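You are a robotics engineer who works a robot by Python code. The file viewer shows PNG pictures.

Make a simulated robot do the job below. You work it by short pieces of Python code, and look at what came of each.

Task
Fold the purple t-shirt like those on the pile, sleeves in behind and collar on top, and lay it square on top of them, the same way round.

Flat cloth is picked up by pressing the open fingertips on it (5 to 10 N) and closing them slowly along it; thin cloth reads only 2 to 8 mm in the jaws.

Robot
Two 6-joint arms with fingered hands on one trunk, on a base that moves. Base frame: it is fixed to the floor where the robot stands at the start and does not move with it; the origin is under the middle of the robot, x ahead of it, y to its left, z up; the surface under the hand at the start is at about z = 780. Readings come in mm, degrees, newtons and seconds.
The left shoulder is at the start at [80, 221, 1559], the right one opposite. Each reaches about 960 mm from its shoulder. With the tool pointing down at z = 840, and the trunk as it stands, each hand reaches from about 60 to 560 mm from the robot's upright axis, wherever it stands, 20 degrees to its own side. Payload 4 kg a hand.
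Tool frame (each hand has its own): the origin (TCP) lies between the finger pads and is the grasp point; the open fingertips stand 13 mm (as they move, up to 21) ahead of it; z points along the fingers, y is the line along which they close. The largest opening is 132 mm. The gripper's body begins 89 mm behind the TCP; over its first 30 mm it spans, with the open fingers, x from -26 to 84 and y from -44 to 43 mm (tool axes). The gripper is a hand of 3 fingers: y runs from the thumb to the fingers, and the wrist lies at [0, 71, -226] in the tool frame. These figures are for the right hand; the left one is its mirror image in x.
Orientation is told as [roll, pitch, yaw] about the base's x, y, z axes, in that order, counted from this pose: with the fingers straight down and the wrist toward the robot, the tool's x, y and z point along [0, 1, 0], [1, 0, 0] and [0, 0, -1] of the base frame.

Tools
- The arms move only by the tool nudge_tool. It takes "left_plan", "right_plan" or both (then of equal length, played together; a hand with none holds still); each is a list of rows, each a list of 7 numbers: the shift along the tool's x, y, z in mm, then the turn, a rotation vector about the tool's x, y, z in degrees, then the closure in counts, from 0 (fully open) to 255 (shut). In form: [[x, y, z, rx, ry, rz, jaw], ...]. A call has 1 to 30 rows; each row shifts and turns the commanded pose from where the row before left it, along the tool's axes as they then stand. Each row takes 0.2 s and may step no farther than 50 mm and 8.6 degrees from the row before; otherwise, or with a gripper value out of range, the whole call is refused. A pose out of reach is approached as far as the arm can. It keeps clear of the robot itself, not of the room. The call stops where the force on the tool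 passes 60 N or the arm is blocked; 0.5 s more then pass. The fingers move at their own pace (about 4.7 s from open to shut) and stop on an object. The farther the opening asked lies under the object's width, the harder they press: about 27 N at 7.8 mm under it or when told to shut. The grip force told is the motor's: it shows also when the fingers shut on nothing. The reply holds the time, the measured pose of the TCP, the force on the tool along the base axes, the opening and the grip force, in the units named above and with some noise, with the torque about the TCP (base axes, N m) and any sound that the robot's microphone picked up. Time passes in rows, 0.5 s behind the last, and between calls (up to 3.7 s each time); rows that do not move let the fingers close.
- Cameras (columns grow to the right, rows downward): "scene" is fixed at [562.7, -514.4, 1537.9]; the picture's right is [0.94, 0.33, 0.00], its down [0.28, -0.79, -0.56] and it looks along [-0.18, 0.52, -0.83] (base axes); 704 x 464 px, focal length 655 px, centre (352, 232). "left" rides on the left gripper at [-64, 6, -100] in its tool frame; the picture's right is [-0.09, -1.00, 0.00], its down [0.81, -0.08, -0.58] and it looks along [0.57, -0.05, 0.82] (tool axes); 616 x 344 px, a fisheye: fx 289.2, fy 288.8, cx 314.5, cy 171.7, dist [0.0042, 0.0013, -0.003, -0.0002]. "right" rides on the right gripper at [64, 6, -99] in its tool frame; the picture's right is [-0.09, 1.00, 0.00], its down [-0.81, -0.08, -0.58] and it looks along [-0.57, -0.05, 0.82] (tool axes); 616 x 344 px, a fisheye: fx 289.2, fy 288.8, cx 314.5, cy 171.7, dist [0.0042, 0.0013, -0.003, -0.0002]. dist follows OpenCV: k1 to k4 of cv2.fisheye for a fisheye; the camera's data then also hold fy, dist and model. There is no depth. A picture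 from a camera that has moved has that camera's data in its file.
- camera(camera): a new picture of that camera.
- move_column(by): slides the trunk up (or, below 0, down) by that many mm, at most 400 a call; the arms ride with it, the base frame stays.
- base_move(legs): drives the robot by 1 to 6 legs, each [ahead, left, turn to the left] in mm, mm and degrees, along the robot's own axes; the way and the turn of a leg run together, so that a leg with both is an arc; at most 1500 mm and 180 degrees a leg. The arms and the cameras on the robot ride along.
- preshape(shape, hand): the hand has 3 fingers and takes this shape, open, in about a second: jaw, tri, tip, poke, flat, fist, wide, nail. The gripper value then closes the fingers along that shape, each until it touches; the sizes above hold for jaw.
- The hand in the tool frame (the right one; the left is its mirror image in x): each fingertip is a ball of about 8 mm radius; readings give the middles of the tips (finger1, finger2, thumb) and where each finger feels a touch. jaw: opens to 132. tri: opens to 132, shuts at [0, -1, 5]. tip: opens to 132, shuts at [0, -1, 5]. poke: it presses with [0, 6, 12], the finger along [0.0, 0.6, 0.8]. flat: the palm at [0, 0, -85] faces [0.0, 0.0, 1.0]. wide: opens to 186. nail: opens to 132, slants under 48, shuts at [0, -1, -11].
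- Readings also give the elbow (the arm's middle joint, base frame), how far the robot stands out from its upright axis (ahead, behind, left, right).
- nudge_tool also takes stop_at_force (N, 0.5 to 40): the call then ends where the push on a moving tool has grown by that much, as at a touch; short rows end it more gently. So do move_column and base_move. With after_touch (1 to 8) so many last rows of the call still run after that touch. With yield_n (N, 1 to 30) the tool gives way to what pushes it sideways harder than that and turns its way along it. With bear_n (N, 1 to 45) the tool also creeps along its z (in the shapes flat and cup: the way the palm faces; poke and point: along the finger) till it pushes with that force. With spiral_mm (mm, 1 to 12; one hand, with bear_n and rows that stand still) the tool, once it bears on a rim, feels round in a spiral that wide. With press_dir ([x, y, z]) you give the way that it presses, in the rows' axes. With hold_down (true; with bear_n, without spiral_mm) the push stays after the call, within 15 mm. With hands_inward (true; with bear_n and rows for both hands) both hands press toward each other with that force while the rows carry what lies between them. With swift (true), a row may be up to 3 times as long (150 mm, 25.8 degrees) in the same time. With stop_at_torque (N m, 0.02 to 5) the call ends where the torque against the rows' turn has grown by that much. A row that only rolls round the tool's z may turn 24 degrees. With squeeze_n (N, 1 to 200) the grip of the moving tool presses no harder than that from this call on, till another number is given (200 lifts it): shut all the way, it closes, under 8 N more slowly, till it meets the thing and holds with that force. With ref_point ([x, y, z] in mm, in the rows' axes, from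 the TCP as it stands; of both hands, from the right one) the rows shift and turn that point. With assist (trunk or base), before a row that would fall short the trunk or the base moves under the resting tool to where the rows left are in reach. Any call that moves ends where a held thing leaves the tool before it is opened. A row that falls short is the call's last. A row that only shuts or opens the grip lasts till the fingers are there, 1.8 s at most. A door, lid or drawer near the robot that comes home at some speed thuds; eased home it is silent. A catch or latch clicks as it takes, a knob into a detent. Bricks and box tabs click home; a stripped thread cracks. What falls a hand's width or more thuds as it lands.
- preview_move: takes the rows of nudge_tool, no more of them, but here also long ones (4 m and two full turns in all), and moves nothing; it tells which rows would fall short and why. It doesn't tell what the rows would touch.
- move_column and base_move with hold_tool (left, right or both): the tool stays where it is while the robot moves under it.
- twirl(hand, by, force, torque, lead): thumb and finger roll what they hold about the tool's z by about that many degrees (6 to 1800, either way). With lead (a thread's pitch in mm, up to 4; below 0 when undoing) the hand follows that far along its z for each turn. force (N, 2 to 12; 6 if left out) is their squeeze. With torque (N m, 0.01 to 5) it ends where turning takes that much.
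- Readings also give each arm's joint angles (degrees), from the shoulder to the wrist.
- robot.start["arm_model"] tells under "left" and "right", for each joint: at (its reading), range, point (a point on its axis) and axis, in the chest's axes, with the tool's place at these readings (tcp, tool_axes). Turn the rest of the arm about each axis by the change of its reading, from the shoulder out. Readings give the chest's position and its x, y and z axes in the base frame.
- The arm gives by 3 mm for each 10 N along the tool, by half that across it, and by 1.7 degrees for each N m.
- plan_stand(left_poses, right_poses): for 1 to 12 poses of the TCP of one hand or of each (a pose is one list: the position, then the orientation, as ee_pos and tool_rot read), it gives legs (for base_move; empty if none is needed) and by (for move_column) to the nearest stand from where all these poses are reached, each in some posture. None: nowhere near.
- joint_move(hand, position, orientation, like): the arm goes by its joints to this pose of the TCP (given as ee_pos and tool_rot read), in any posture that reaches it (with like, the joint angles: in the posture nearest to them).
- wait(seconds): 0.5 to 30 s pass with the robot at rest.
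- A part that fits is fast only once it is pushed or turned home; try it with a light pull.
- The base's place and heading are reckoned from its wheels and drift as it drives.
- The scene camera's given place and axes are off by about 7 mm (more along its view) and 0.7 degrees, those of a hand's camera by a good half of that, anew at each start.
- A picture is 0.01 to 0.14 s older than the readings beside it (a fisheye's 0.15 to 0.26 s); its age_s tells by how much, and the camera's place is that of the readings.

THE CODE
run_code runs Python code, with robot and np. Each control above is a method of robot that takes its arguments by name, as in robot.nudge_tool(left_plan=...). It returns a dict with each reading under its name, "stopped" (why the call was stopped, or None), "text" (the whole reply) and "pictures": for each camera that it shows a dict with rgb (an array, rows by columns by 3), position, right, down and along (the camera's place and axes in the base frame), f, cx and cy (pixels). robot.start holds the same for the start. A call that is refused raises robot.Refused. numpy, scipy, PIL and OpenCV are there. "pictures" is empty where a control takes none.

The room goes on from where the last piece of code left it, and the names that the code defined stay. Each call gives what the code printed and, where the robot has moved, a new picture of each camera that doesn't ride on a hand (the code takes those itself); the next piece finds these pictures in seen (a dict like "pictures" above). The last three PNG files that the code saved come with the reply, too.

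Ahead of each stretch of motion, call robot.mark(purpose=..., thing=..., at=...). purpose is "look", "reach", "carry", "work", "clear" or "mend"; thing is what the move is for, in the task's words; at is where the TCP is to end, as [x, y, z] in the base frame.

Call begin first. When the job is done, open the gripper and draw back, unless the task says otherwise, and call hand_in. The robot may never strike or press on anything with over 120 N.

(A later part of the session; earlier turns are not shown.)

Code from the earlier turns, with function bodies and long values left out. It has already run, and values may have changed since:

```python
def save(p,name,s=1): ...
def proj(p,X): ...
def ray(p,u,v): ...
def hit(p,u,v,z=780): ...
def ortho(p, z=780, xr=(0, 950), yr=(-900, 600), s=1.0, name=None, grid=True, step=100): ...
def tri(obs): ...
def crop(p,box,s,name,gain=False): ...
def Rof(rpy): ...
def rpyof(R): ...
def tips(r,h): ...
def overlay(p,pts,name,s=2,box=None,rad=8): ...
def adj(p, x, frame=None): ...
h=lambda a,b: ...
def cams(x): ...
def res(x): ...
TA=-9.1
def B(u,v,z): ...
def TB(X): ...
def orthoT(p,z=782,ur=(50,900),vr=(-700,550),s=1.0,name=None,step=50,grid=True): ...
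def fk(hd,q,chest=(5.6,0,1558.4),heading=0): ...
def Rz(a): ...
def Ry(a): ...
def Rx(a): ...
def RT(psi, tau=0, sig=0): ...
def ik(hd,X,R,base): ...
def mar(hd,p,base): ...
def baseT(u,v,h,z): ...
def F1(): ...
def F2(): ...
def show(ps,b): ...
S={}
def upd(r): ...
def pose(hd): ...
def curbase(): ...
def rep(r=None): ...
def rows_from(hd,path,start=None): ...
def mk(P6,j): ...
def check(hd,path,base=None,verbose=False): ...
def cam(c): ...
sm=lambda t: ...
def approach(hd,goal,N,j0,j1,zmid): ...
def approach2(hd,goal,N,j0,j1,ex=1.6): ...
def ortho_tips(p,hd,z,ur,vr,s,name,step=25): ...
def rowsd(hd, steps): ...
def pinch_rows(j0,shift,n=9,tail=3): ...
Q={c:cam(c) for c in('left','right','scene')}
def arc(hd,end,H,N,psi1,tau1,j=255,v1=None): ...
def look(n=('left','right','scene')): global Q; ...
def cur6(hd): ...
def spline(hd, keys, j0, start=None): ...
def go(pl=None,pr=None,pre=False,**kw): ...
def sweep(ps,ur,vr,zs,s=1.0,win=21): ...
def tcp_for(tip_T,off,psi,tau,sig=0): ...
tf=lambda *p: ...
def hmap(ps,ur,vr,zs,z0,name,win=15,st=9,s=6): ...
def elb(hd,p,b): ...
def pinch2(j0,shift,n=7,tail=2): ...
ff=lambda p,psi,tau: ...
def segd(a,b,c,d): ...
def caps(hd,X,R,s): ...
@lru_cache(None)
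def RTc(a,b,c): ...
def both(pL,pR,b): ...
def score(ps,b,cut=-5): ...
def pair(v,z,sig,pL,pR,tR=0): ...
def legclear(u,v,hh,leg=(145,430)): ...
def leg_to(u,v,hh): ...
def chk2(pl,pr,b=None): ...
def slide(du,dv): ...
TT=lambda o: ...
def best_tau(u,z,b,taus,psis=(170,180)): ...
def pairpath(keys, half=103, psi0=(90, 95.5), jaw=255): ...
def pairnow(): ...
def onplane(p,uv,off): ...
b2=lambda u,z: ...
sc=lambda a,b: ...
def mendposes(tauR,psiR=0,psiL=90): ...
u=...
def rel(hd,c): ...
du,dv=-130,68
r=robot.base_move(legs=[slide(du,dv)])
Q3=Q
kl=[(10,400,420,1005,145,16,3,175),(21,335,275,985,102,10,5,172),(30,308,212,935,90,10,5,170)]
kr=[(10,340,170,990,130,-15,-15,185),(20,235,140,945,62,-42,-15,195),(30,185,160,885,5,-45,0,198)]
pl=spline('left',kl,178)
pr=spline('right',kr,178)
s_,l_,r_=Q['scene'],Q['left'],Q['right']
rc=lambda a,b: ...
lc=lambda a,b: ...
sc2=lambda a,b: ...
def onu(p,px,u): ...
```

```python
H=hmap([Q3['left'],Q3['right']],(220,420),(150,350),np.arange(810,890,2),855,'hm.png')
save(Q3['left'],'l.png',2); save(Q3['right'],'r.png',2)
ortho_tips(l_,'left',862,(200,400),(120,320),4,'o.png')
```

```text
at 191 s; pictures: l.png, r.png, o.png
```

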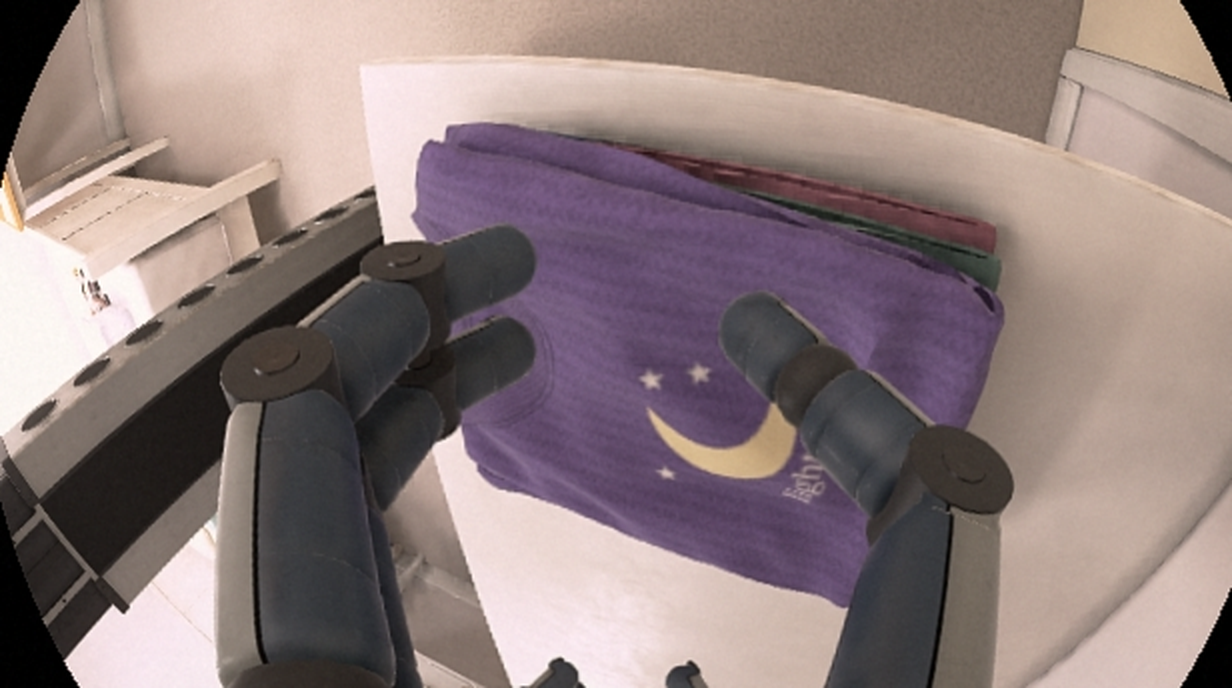

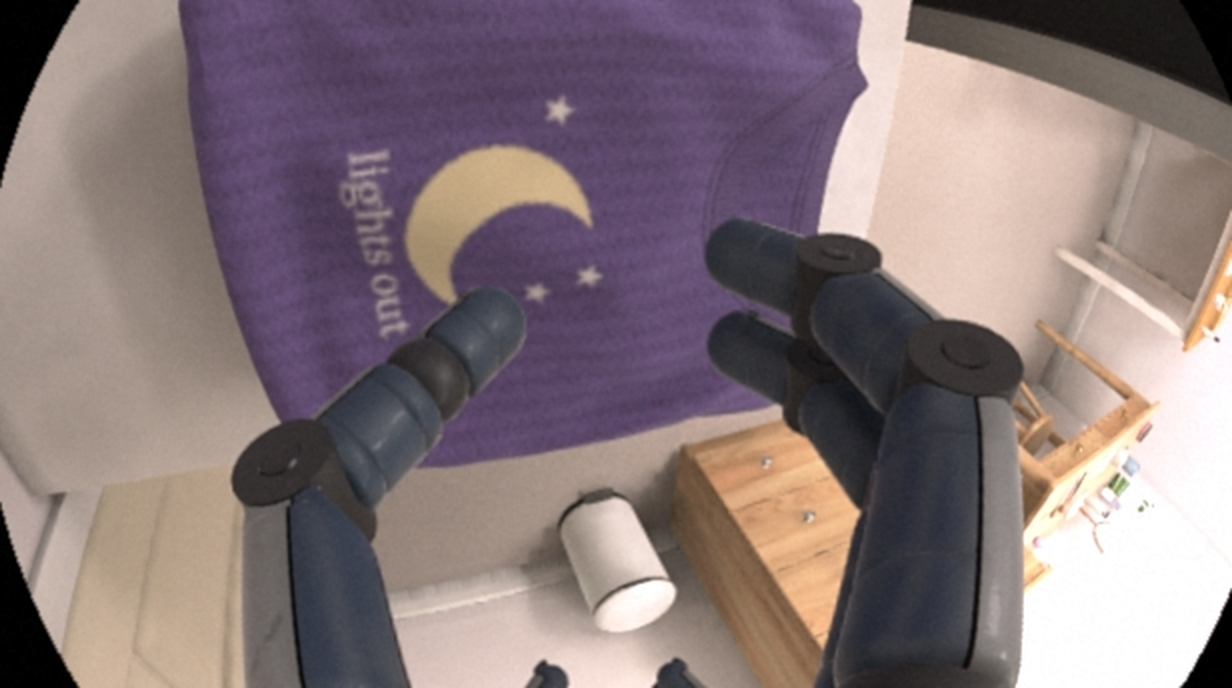

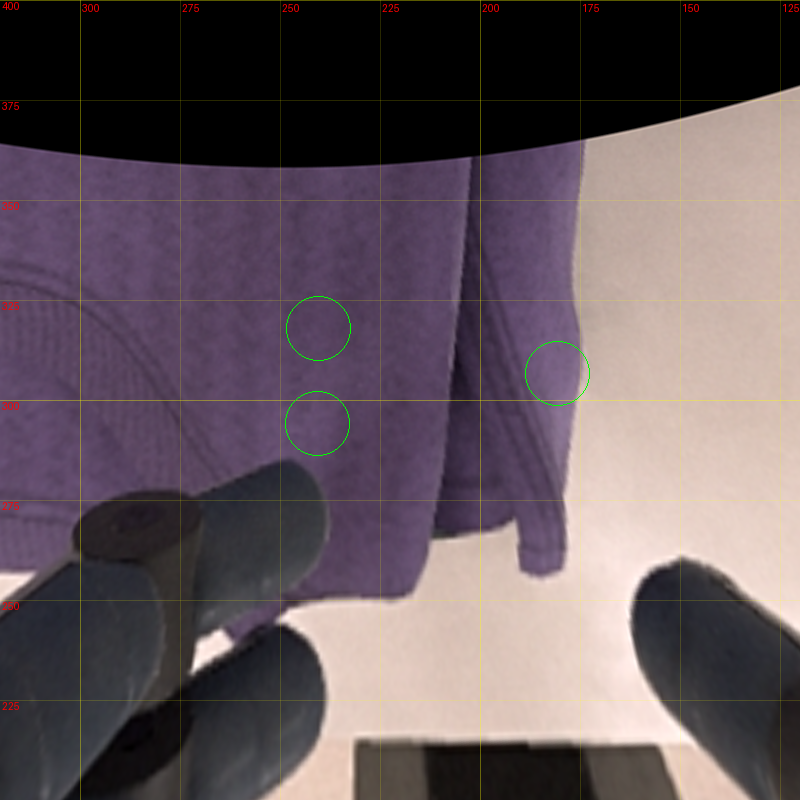

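```python
def curve3(pa,ca,pb,cb):
    ca=np.array(ca,float);cb=np.array(cb,float)
    t=np.linspace(0,len(cb)-1,200);cbb=np.c_[np.interp(t,range(len(cb)),cb[:,0]),np.interp(t,range(len(cb)),cb[:,1])]
    for a in ca:
        o=[tri([(pa,*a),(pb,*b_)]) for b_ in cbb];k=int(np.argmin([x[1][0] for x in o]));print(TB(o[k][0]).round(0),o[k][1][0],k)
sm_r=[rc(*p) for p in[(305,405),(400,392),(480,362),(560,305),(650,240),(730,185),(790,150)]]
sm_s=[sc2(*p) for p in[(88,462),(200,462),(330,458),(450,460),(560,475),(680,497),(790,515)]]
sm_l=[lc(*p) for p in[(505,870),(505,740),(472,590),(450,420),(430,270),(415,190)]]
print('left-scene');
s_c=dict(s_);s_c['cx']=s_['cx']+4.5;s_c['cy']=s_['cy']-1.5
curve3(l_,sm_l,s_c,sm_s)
print('right-scene');curve3(r_,sm_r,s_c,sm_s)
print('roll edge');
for px in [(240,830),(290,700),(330,520),(380,300),(420,130),(445,10)]: print([TB(hit(l_,*lc(*px),z)).round(0) for z in (855,865)])
print('neck seam pt',TT(tri([(l_,*h(445,232)),(Q3['right'],*h(812,82))])))
print('collar tip',TT(tri([(Q3['left'],*h(466,440)),(Q3['right'],*h(868,87))])),TT(tri([(s_c,*sc2(265,62)),(Q3['right'],*h(868,87))])))
print('star',TT(tri([(Q3['left'],*h(667,473)),(Q3['right'],*h(558,109))])),TT(tri([(s_c,260+785/4-.4,326/4-.4),(Q3['right'],*h(558,109))])))
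```

```text
left-scene
[239. 173. 837.] 0.0 8
[267. 179. 845.] 0.0 55
[291. 188. 849.] 0.0 97
[313. 194. 850.] 0.1 138
[330. 198. 850.] 0.1 169
[339. 201. 850.] 0.1 186
right-scene
[234. 173. 835.] 0.1 1
[246. 173. 840.] 0.1 20
[258. 176. 844.] 0.1 39
[272. 182. 846.] 0.0 64
[291. 190. 848.] 0.1 98
[312. 197. 848.] 0.0 140
[331. 202. 848.] 0.0 174
roll edge
[array([258., 213., 855.]), array([266., 213., 865.])]
[array([278., 208., 855.]), array([285., 209., 865.])]
[array([302., 206., 855.]), array([307., 207., 865.])]
[array([328., 204., 855.]), array([332., 205., 865.])]
[array([346., 202., 855.]), array([349., 204., 865.])]
[array([359., 201., 855.]), array([361., 203., 865.])]
neck seam pt (array([310., 254., 900.]), array([3.7, 3.7]))
collar tip (array([256., 254., 870.]), array([5., 5.])) (array([218., 259., 843.]), array([2.1, 2.1]))
star (array([414., 273., 853.]), array([1.4, 1.4])) (array([415., 271., 863.]), array([3.7, 3.7]))
at 191 s; pictures: none, as the robot has not moved
```

```python
pl=spline('left',[(14,282,220,880,90,14,-8,188)],170)
pr=spline('right',[(7,205,168,872,-32,-45,0,200),(14,224,175,853,-72,-45,0,202)],198)
chk2(pl,pr)
if go(pl,pr,pre=True):
    go(pl,pr)
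    look();s_,l_,r_=Q['scene'],Q['left'],Q['right']
    for hd in('left','right'): print(hd,[TB(t).round(0) for t in tips(S,hd)],TB(Q[hd]['position']).round(0))
    crop(Q['scene'],(250,0,450,150),5,'s.png'); save(Q['left'],'l.png',2); save(Q['right'],'r.png',2)
```

```text
arm gap [77, 72, 67, 62, 57, 52, 47, 43, 38, 34, 30, 25, 22, 18]
left margins [23, 23, 23, 23, 23, 24, 24, 24, 25, 25, 25, 25, 26, 26] max step 4.4 mm 1.0 deg
right margins [35, 39, 43, 46, 45, 45, 44, 44, 44, 44, 43, 43, 44, 37] max step 4.1 mm 5.9 deg
every row is in reach
t 194.8 stopped: None
left [282.1 220.6 879.6] psi 88.2 lean u 13.7 v -8.3 F [0.2, 0.1, 0.8] w 34.6 g 0.1 q [-24.  10.   0.  73.  34. -88. 105.]
right [223.5 175.3 853.6] psi -77.1 lean u -45.0 v 0.2 F [-2.0, -1.0, 0.9] w 27.7 g 0.0 q [-54. -22.   0.  91. -17. -23. 134.]
base (-102.3, 144.4, 2.0, 1547.9)
left [array([293., 247., 876.]), array([270., 247., 881.]), array([280., 195., 872.])] [371. 213. 961.]
right [array([240., 158., 863.]), array([224., 151., 846.]), array([222., 197., 846.])] [196. 188. 971.]
at 195 s; pictures: scene, s.png, l.png, r.png
```

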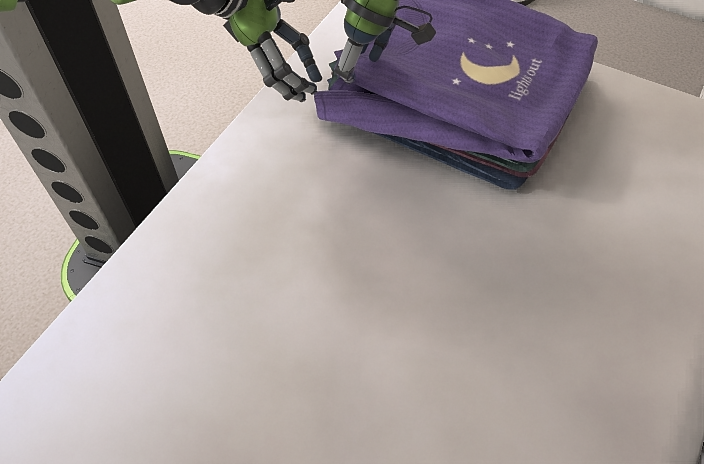

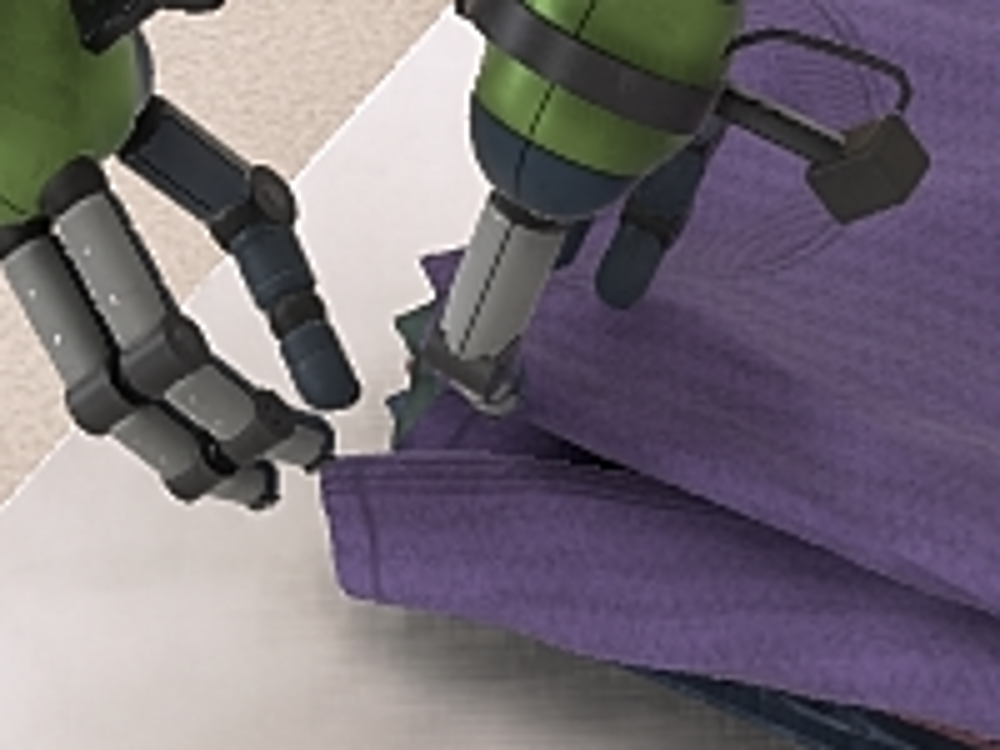

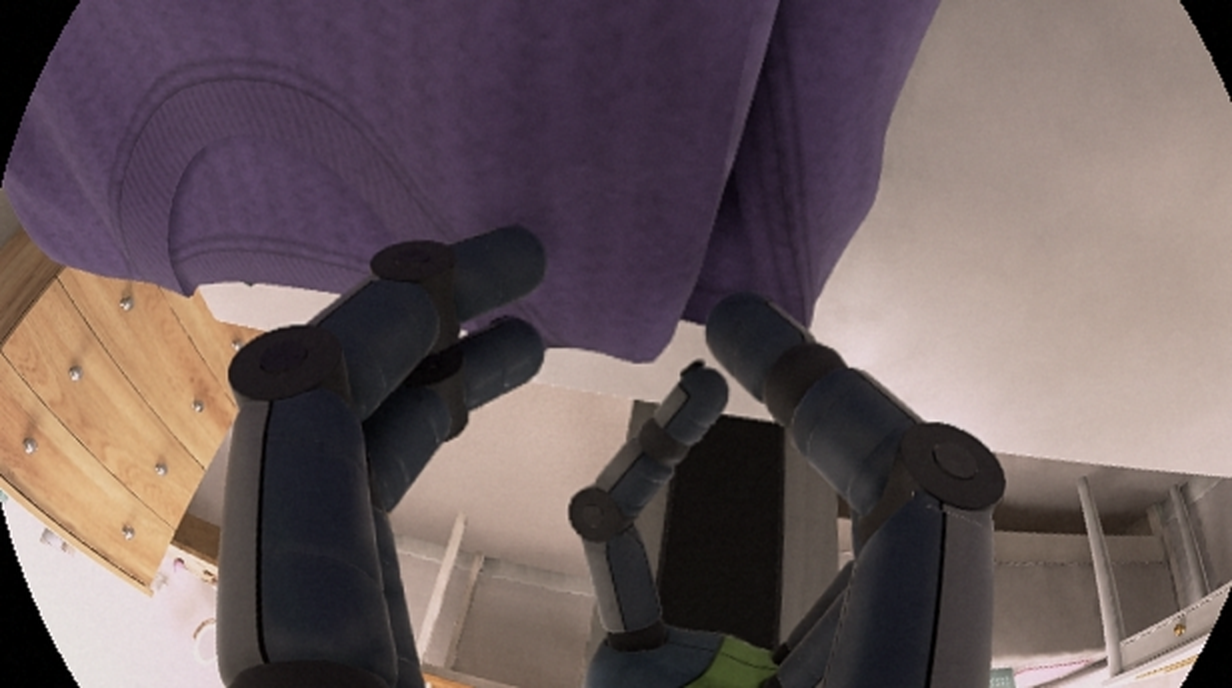

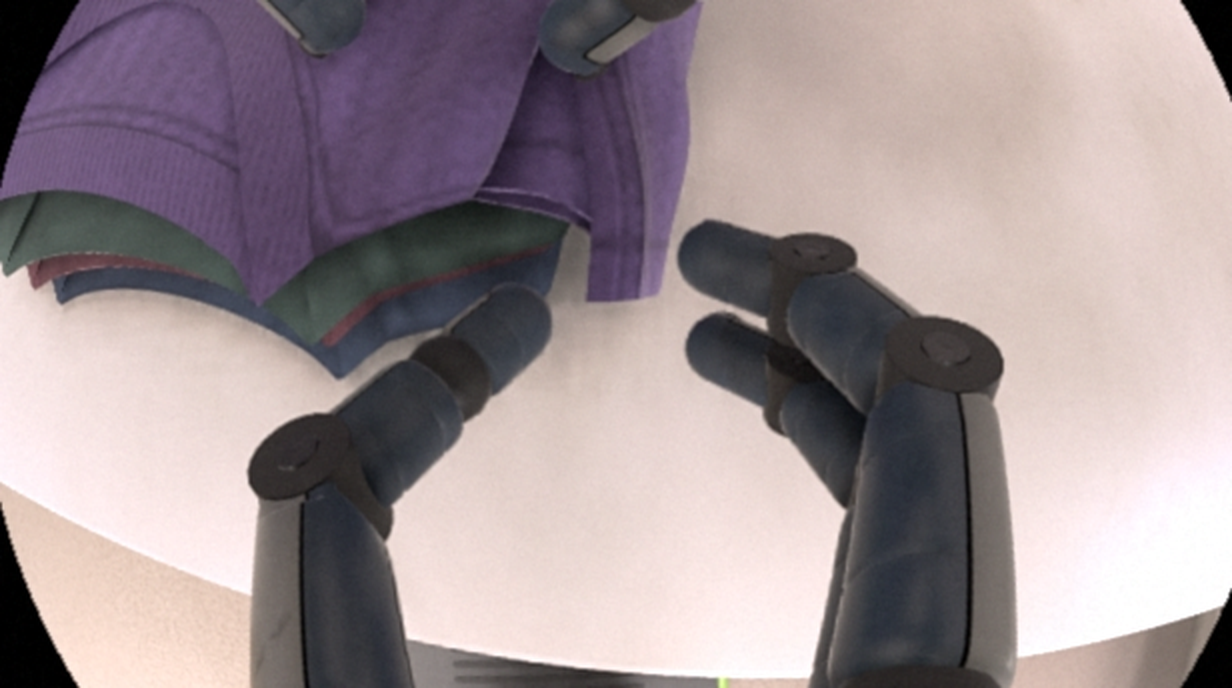

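```python
tR=tcp_for((242,181,830),(0,-9,4),-84,-48);print(tR)
pl=spline('left',[(6,284,219,862,90,21,-8,188)],188)
pr=spline('right',[(6,*tR,-84,-48,0,202)],202)
chk2(pl,pr)
if go(pl,pr,pre=True):
    L=rows_from('left',pl)+pinch2(188,-4);R_=rows_from('right',pr)+pinch2(202,0)
    r=robot.nudge_tool(left_plan=L,right_plan=R_);rep(r)
    look();s_,l_,r_=Q['scene'],Q['left'],Q['right']
    for hd in('left','right'): print(hd,[TB(t).round(0) for t in tips(S,hd)])
    crop(Q['scene'],(250,0,450,150),5,'s.png'); save(Q['left'],'l.png',2); save(Q['right'],'r.png',2)
```

```text
[239.65690944 172.04930294 833.3756405 ]
arm gap [17, 15, 14, 13, 11, 10]
left margins [26, 26, 26, 26, 26, 26] max step 3.0 mm 1.2 deg
right margins [31, 25, 18, 9, -1, -4] max step 4.3 mm 2.1 deg
right hand would fall short: row 6 (row 6: joint 6 at its end (1 is at the shoulder); short by 3.0 mm and 2.0 degrees; another posture of the arm reaches the last pose; with assist the robot looks for a place from which the rows are in reach)
left fingertips at the last pose, as now bent (base frame): [[330.0, 195.0, 857.0], [308.0, 199.0, 865.0], [308.0, 147.0, 855.0]]
right fingertips at the last pose, as now bent (base frame): [[274.0, 110.0, 839.0], [258.0, 110.0, 822.0], [270.0, 155.0, 828.0]]
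at 195 s; pictures: scene
```

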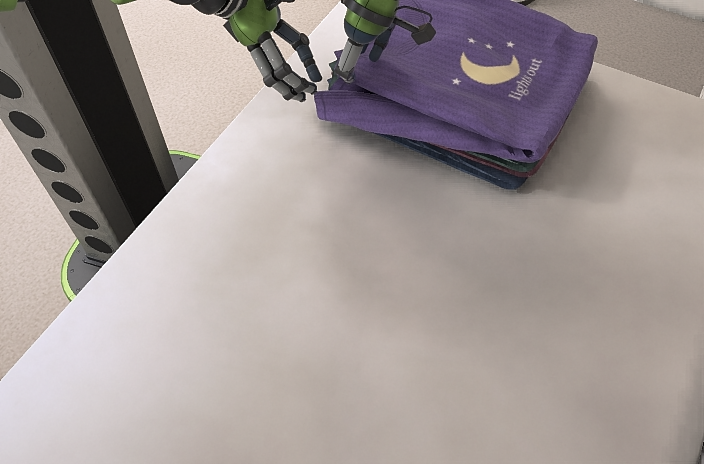

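```python
for ps,ta,sg in [(-72,-45,0),(-78,-44,0),(-78,-40,0),(-75,-44,-8),(-75,-44,8),(-82,-42,8),(-84,-45,12),(-70,-44,-8)]:
    t=tcp_for((242,181,830),(0,-9,4),ps,ta,sg);s=ik('right',B(*t),RT(ps,ta,sg),curbase())
    f=[TB(B(*t)+RT(ps,ta,sg)@np.array(o)).round(0) for o in((12,8,5),(-12,8,5))]
    print(ps,ta,sg,s['q'].round(0),round(s['m']),f,both((284,219,862,90,21,-8),(*t,ps,ta,sg),curbase())[2].round(0))
```

```text
-72 -45 0 [ 50. -20.  86. -10. -20. 126.] 46 [array([254., 169., 841.]), array([238., 161., 825.])] 9.0
-78 -44 0 [ 50. -20.  86. -17. -17. 138.] 34 [array([254., 167., 840.]), array([237., 162., 824.])] 10.0
-78 -40 0 [ 47. -20.  88.  -1. -20. 123.] 46 [array([254., 167., 839.]), array([236., 162., 824.])] 9.0
-75 -44 -8 [ 42. -22.  86.  37. -14.  77.] 44 [array([255., 168., 839.]), array([239., 162., 822.])] 9.0
-75 -44 8 [ 55. -17.  85. -28. -29. 149.] 23 [array([253., 168., 842.]), array([236., 162., 826.])] 9.0
-82 -42 8 [ 55. -17.  85. -33. -27. 160.] 12 [array([252., 166., 840.]), array([234., 163., 825.])] 10.0
-84 -45 12 [ 59. -15.  82. -46. -33. 176.] -4 [array([250., 165., 841.]), array([233., 163., 825.])] 10.0
-70 -44 -8 [ 42. -22.  87.  34. -18.  76.] 44 [array([256., 169., 840.]), array([241., 161., 823.])] 9.0
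at 195 s; pictures: none, as the robot has not moved
```

```python
tR=tcp_for((242,181,829.5),(0,-9,4),-76,-42);print(tR)
pl=spline('left',[(6,286,219,862,90,22,-8,188)],188)
pr=spline('right',[(6,*tR,-76,-42,0,202)],202)
chk2(pl,pr)
if go(pl,pr,pre=True):
    L=rows_from('left',pl)+pinch2(188,-4);R_=rows_from('right',pr)+pinch2(202,0)
    r=robot.nudge_tool(left_plan=L,right_plan=R_);rep(r)
    look();s_,l_,r_=Q['scene'],Q['left'],Q['right']
    for hd in('left','right'): print(hd,[TB(t).round(0) for t in tips(S,hd)])
    crop(Q['scene'],(250,0,450,150),5,'s.png'); save(Q['left'],'l.png',2); save(Q['right'],'r.png',2)
```

```text
[240.94152462 172.26733846 833.9294754 ]
arm gap [17, 15, 14, 13, 11, 10]
left margins [26, 26, 26, 25, 25, 25] max step 3.0 mm 1.4 deg
right margins [38, 40, 41, 43, 45, 46] max step 4.4 mm 0.8 deg
every row is in reach
t 199.8 stopped: stopped in row 16 (right hand): the held thing left the tool; the commanded pose is now the measured one
left [286.1 215.4 861.7] psi 87.1 lean u 21.9 v -8.6 F [0.4, 1.4, 1.0] w 4.6 g 27.1 q [-24.  18.   0.  57.  36. -89. 104.]
right [241.4 172.  833.4] psi -79.7 lean u -42.2 v -0.0 F [-1.7, -0.9, 0.5] w 0.0 g 0.1 q [-48. -20.   0.  87.  -4. -19. 124.]
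base (-102.3, 144.4, 2.0, 1547.9)
left [array([296., 224., 855.]), array([275., 218., 865.]), array([286., 216., 864.])]
right [array([253., 170., 839.]), array([236., 165., 824.]), array([241., 175., 833.])]
at 200 s; pictures: scene, s.png, l.png, r.png
```

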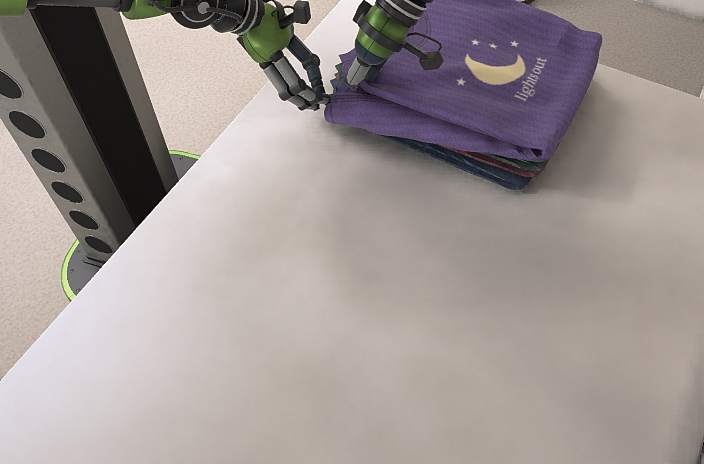

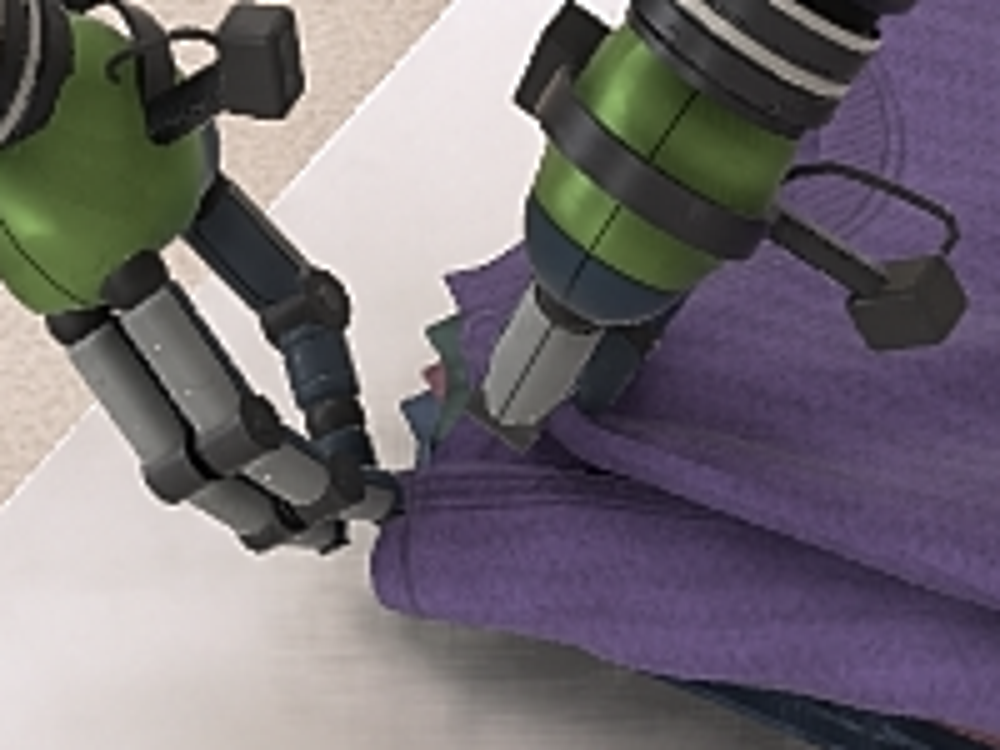

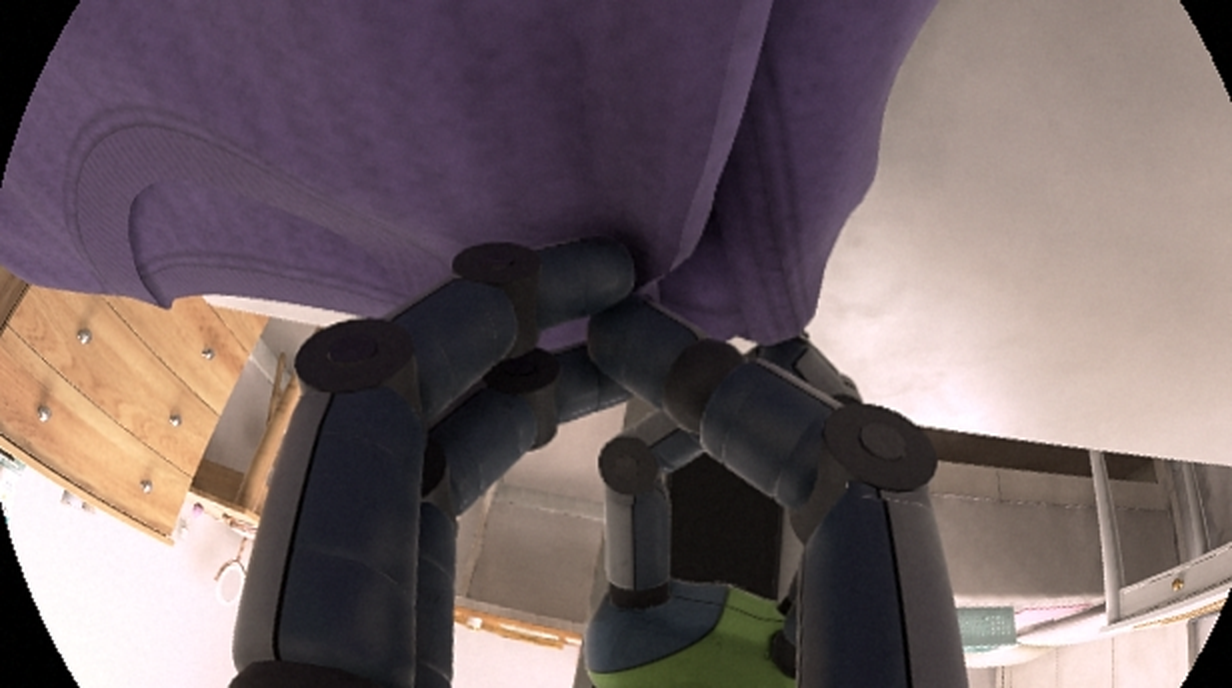

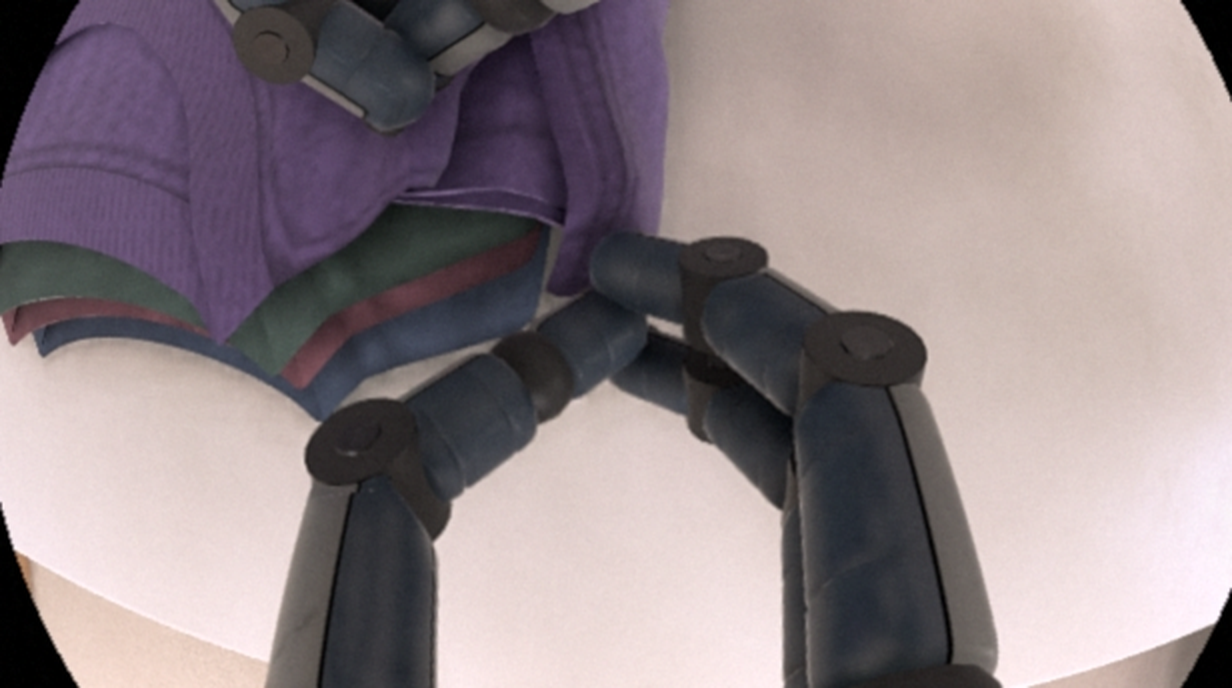

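```python
Q5=Q
pl=spline('left',[(4,287,219,884,90,21,-5,255),(9,296,240,922,90,19,3,255),(15,312,272,955,90,16,10,255)],255)
pr=spline('right',[(4,230,160,838,-70,-42,0,255),(10,228,138,843,-30,-38,0,255),(15,240,132,843,0,-35,0,255)],255)
chk2(pl,pr)
if go(pl,pr,pre=True):
    go(pl,pr)
    look();s_,l_,r_=Q['scene'],Q['left'],Q['right']
    for hd in('left','right'): print(hd,[TB(t).round(0) for t in tips(S,hd)])
    crop(Q['scene'],(250,0,610,200),4,'s.png'); save(Q['left'],'l.png',2); save(Q['right'],'r.png',2)
```

```text
arm gap [14, 20, 27, 34, 41, 51, 55, 57, 60, 64, 69, 75, 81, 88, 96]
left margins [25, 24, 23, 22, 21, 20, 19, 18, 17, 16, 15, 14, 13, 13, 12] max step 9.7 mm 1.9 deg
right margins [45, 45, 44, 44, 43, 43, 43, 44, 45, 45, 46, 46, 41, 37, 34] max step 4.9 mm 8.1 deg
every row is in reach
t 200.9 stopped: stopped in row 3 (right hand): the held thing left the tool; the commanded pose is now the measured one
left [286.3 216.1 872.7] psi 87.6 lean u 21.4 v -7.3 F [0.8, 0.3, 0.1] w 4.2 g 27.2 q [-24.  17.   0.  61.  37. -90. 105.]
right [233.7 166.3 835.5] psi -78.1 lean u -42.2 v 0.1 F [-1.3, -0.2, 1.0] w 0.0 g 27.1 q [-49. -22.   0.  88.  -4. -20. 122.]
base (-102.3, 144.4, 2.0, 1547.9)
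left [array([297., 223., 866.]), array([275., 219., 876.]), array([286., 216., 875.])]
right [array([245., 171., 840.]), array([228., 163., 825.]), array([235., 166., 835.])]
at 201 s; pictures: scene, s.png, l.png, r.png
```

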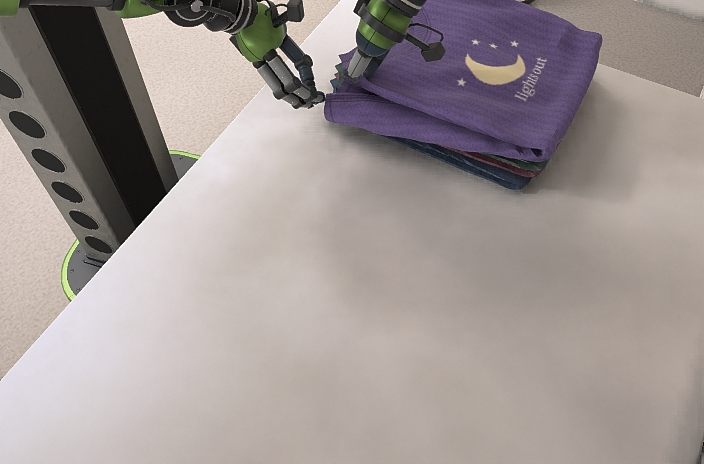

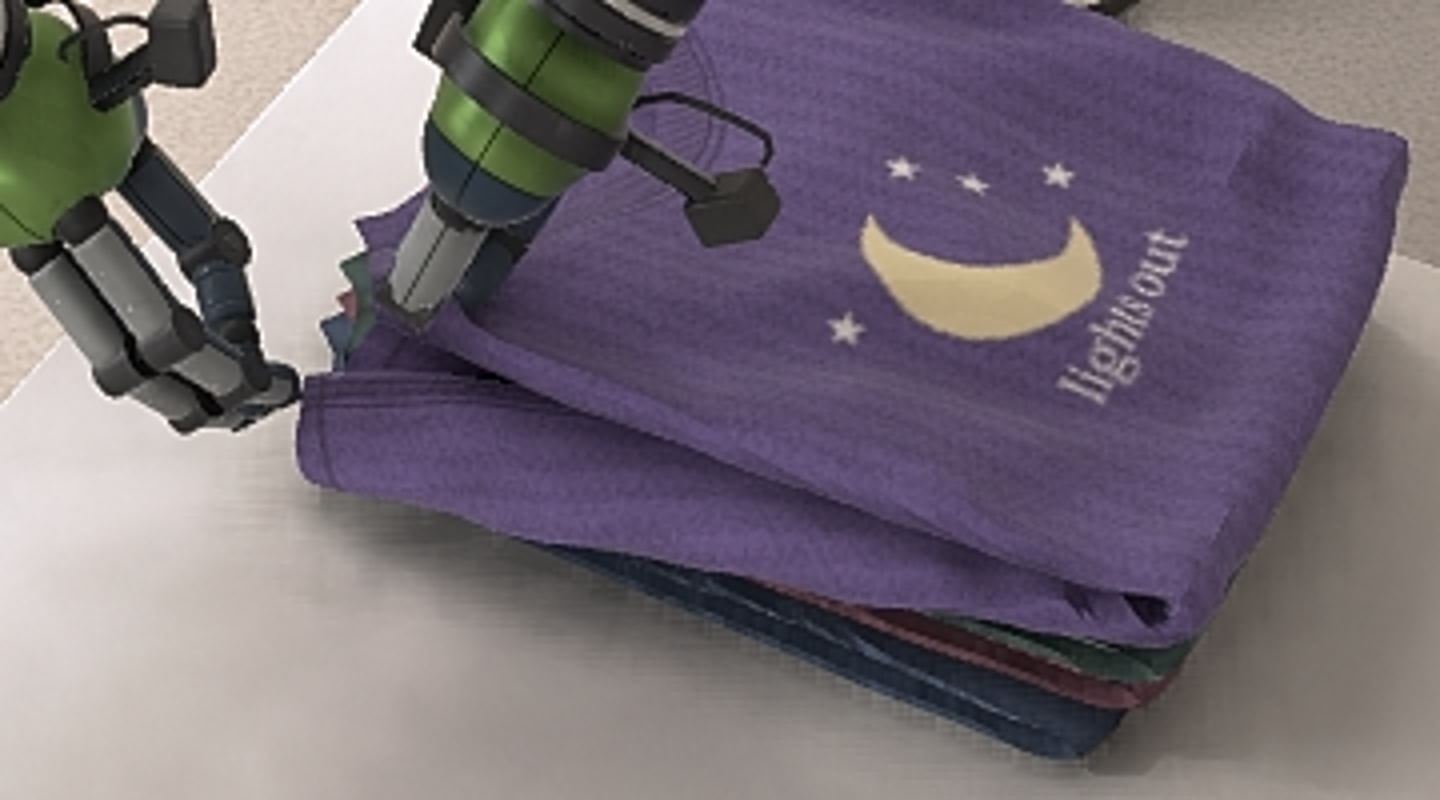

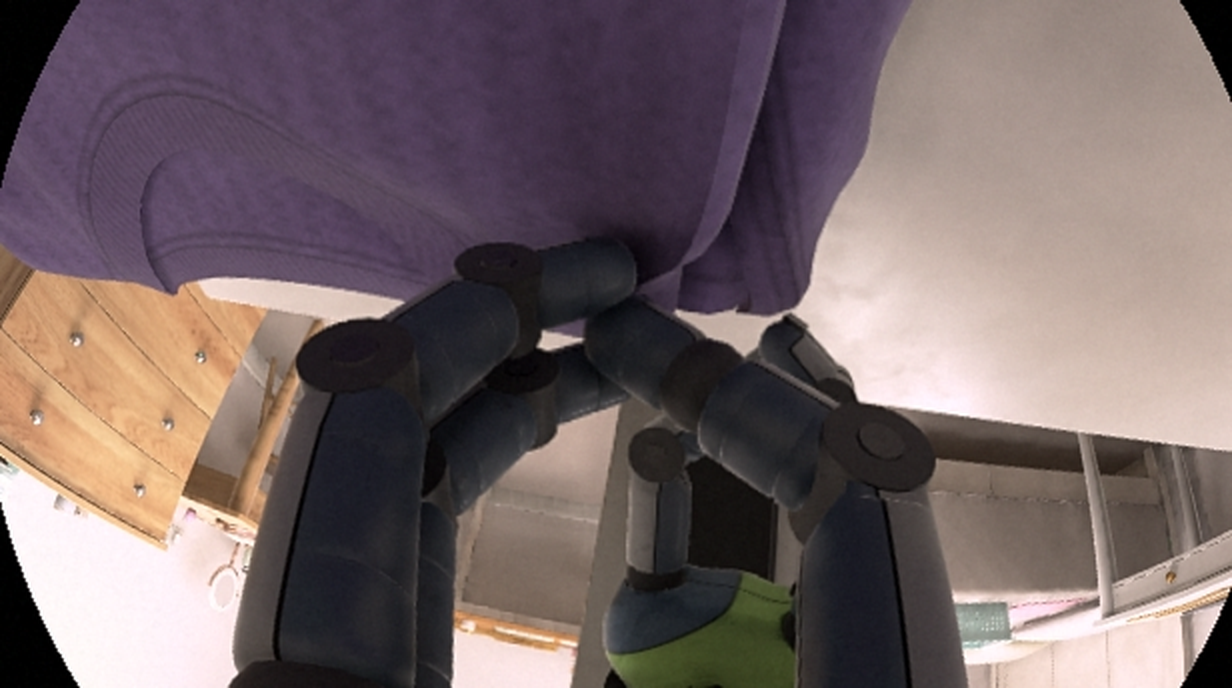

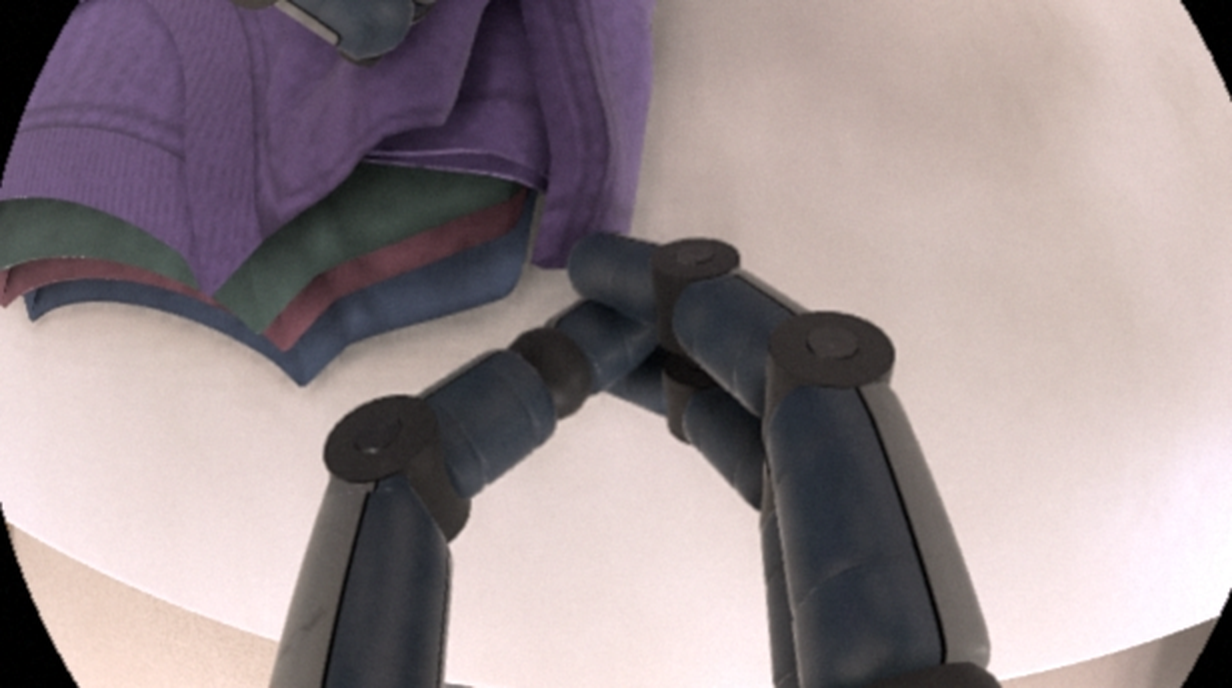

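```python
pl=spline('left',[(3,288,221,890,90,21,-4,255),(8,296,240,922,90,19,3,255),(14,312,272,955,90,16,10,255)],255)
pr=spline('right',[(3,228,155,839,-62,-41,0,236),(9,229,137,843,-25,-38,0,236),(14,240,132,843,0,-35,0,236)],236)
chk2(pl,pr)
if go(pl,pr,pre=True):
    go(pl,pr)
    look();s_,l_,r_=Q['scene'],Q['left'],Q['right']
    for hd in('left','right'): print(hd,[TB(t).round(0) for t in tips(S,hd)])
    crop(Q['scene'],(250,0,610,200),4,'s.png'); save(Q['left'],'l.png',2); save(Q['right'],'r.png',2)
```

```text
arm gap [28, 35, 42, 49, 54, 55, 57, 61, 65, 70, 76, 82, 89, 96]
left margins [23, 22, 21, 20, 19, 19, 18, 17, 16, 15, 14, 13, 13, 12] max step 8.5 mm 1.6 deg
right margins [44, 44, 43, 43, 44, 44, 45, 45, 46, 47, 44, 40, 37, 34] max step 4.9 mm 6.7 deg
every row is in reach
t 205.8 stopped: None
left [311.7 272.7 955. ] psi 92.8 lean u 16.0 v 10.5 F [0.7, -0.4, -0.7] w 3.8 g 27.1 q [  -8.   12.    0.   79.   51. -103.  102.]
right [240.4 133.4 842.9] psi -0.0 lean u -35.2 v -0.1 F [-0.9, 0.1, 0.0] w 9.1 g 0.2 q [-39. -15.   0.  93.   4. -81.  50.]
base (-102.3, 144.4, 2.0, 1547.9)
left [array([322., 279., 949.]), array([300., 275., 956.]), array([312., 274., 957.])]
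right [array([254., 146., 846.]), array([255., 121., 846.]), array([232., 133., 832.])]
at 206 s; pictures: scene, s.png, l.png, r.png
```

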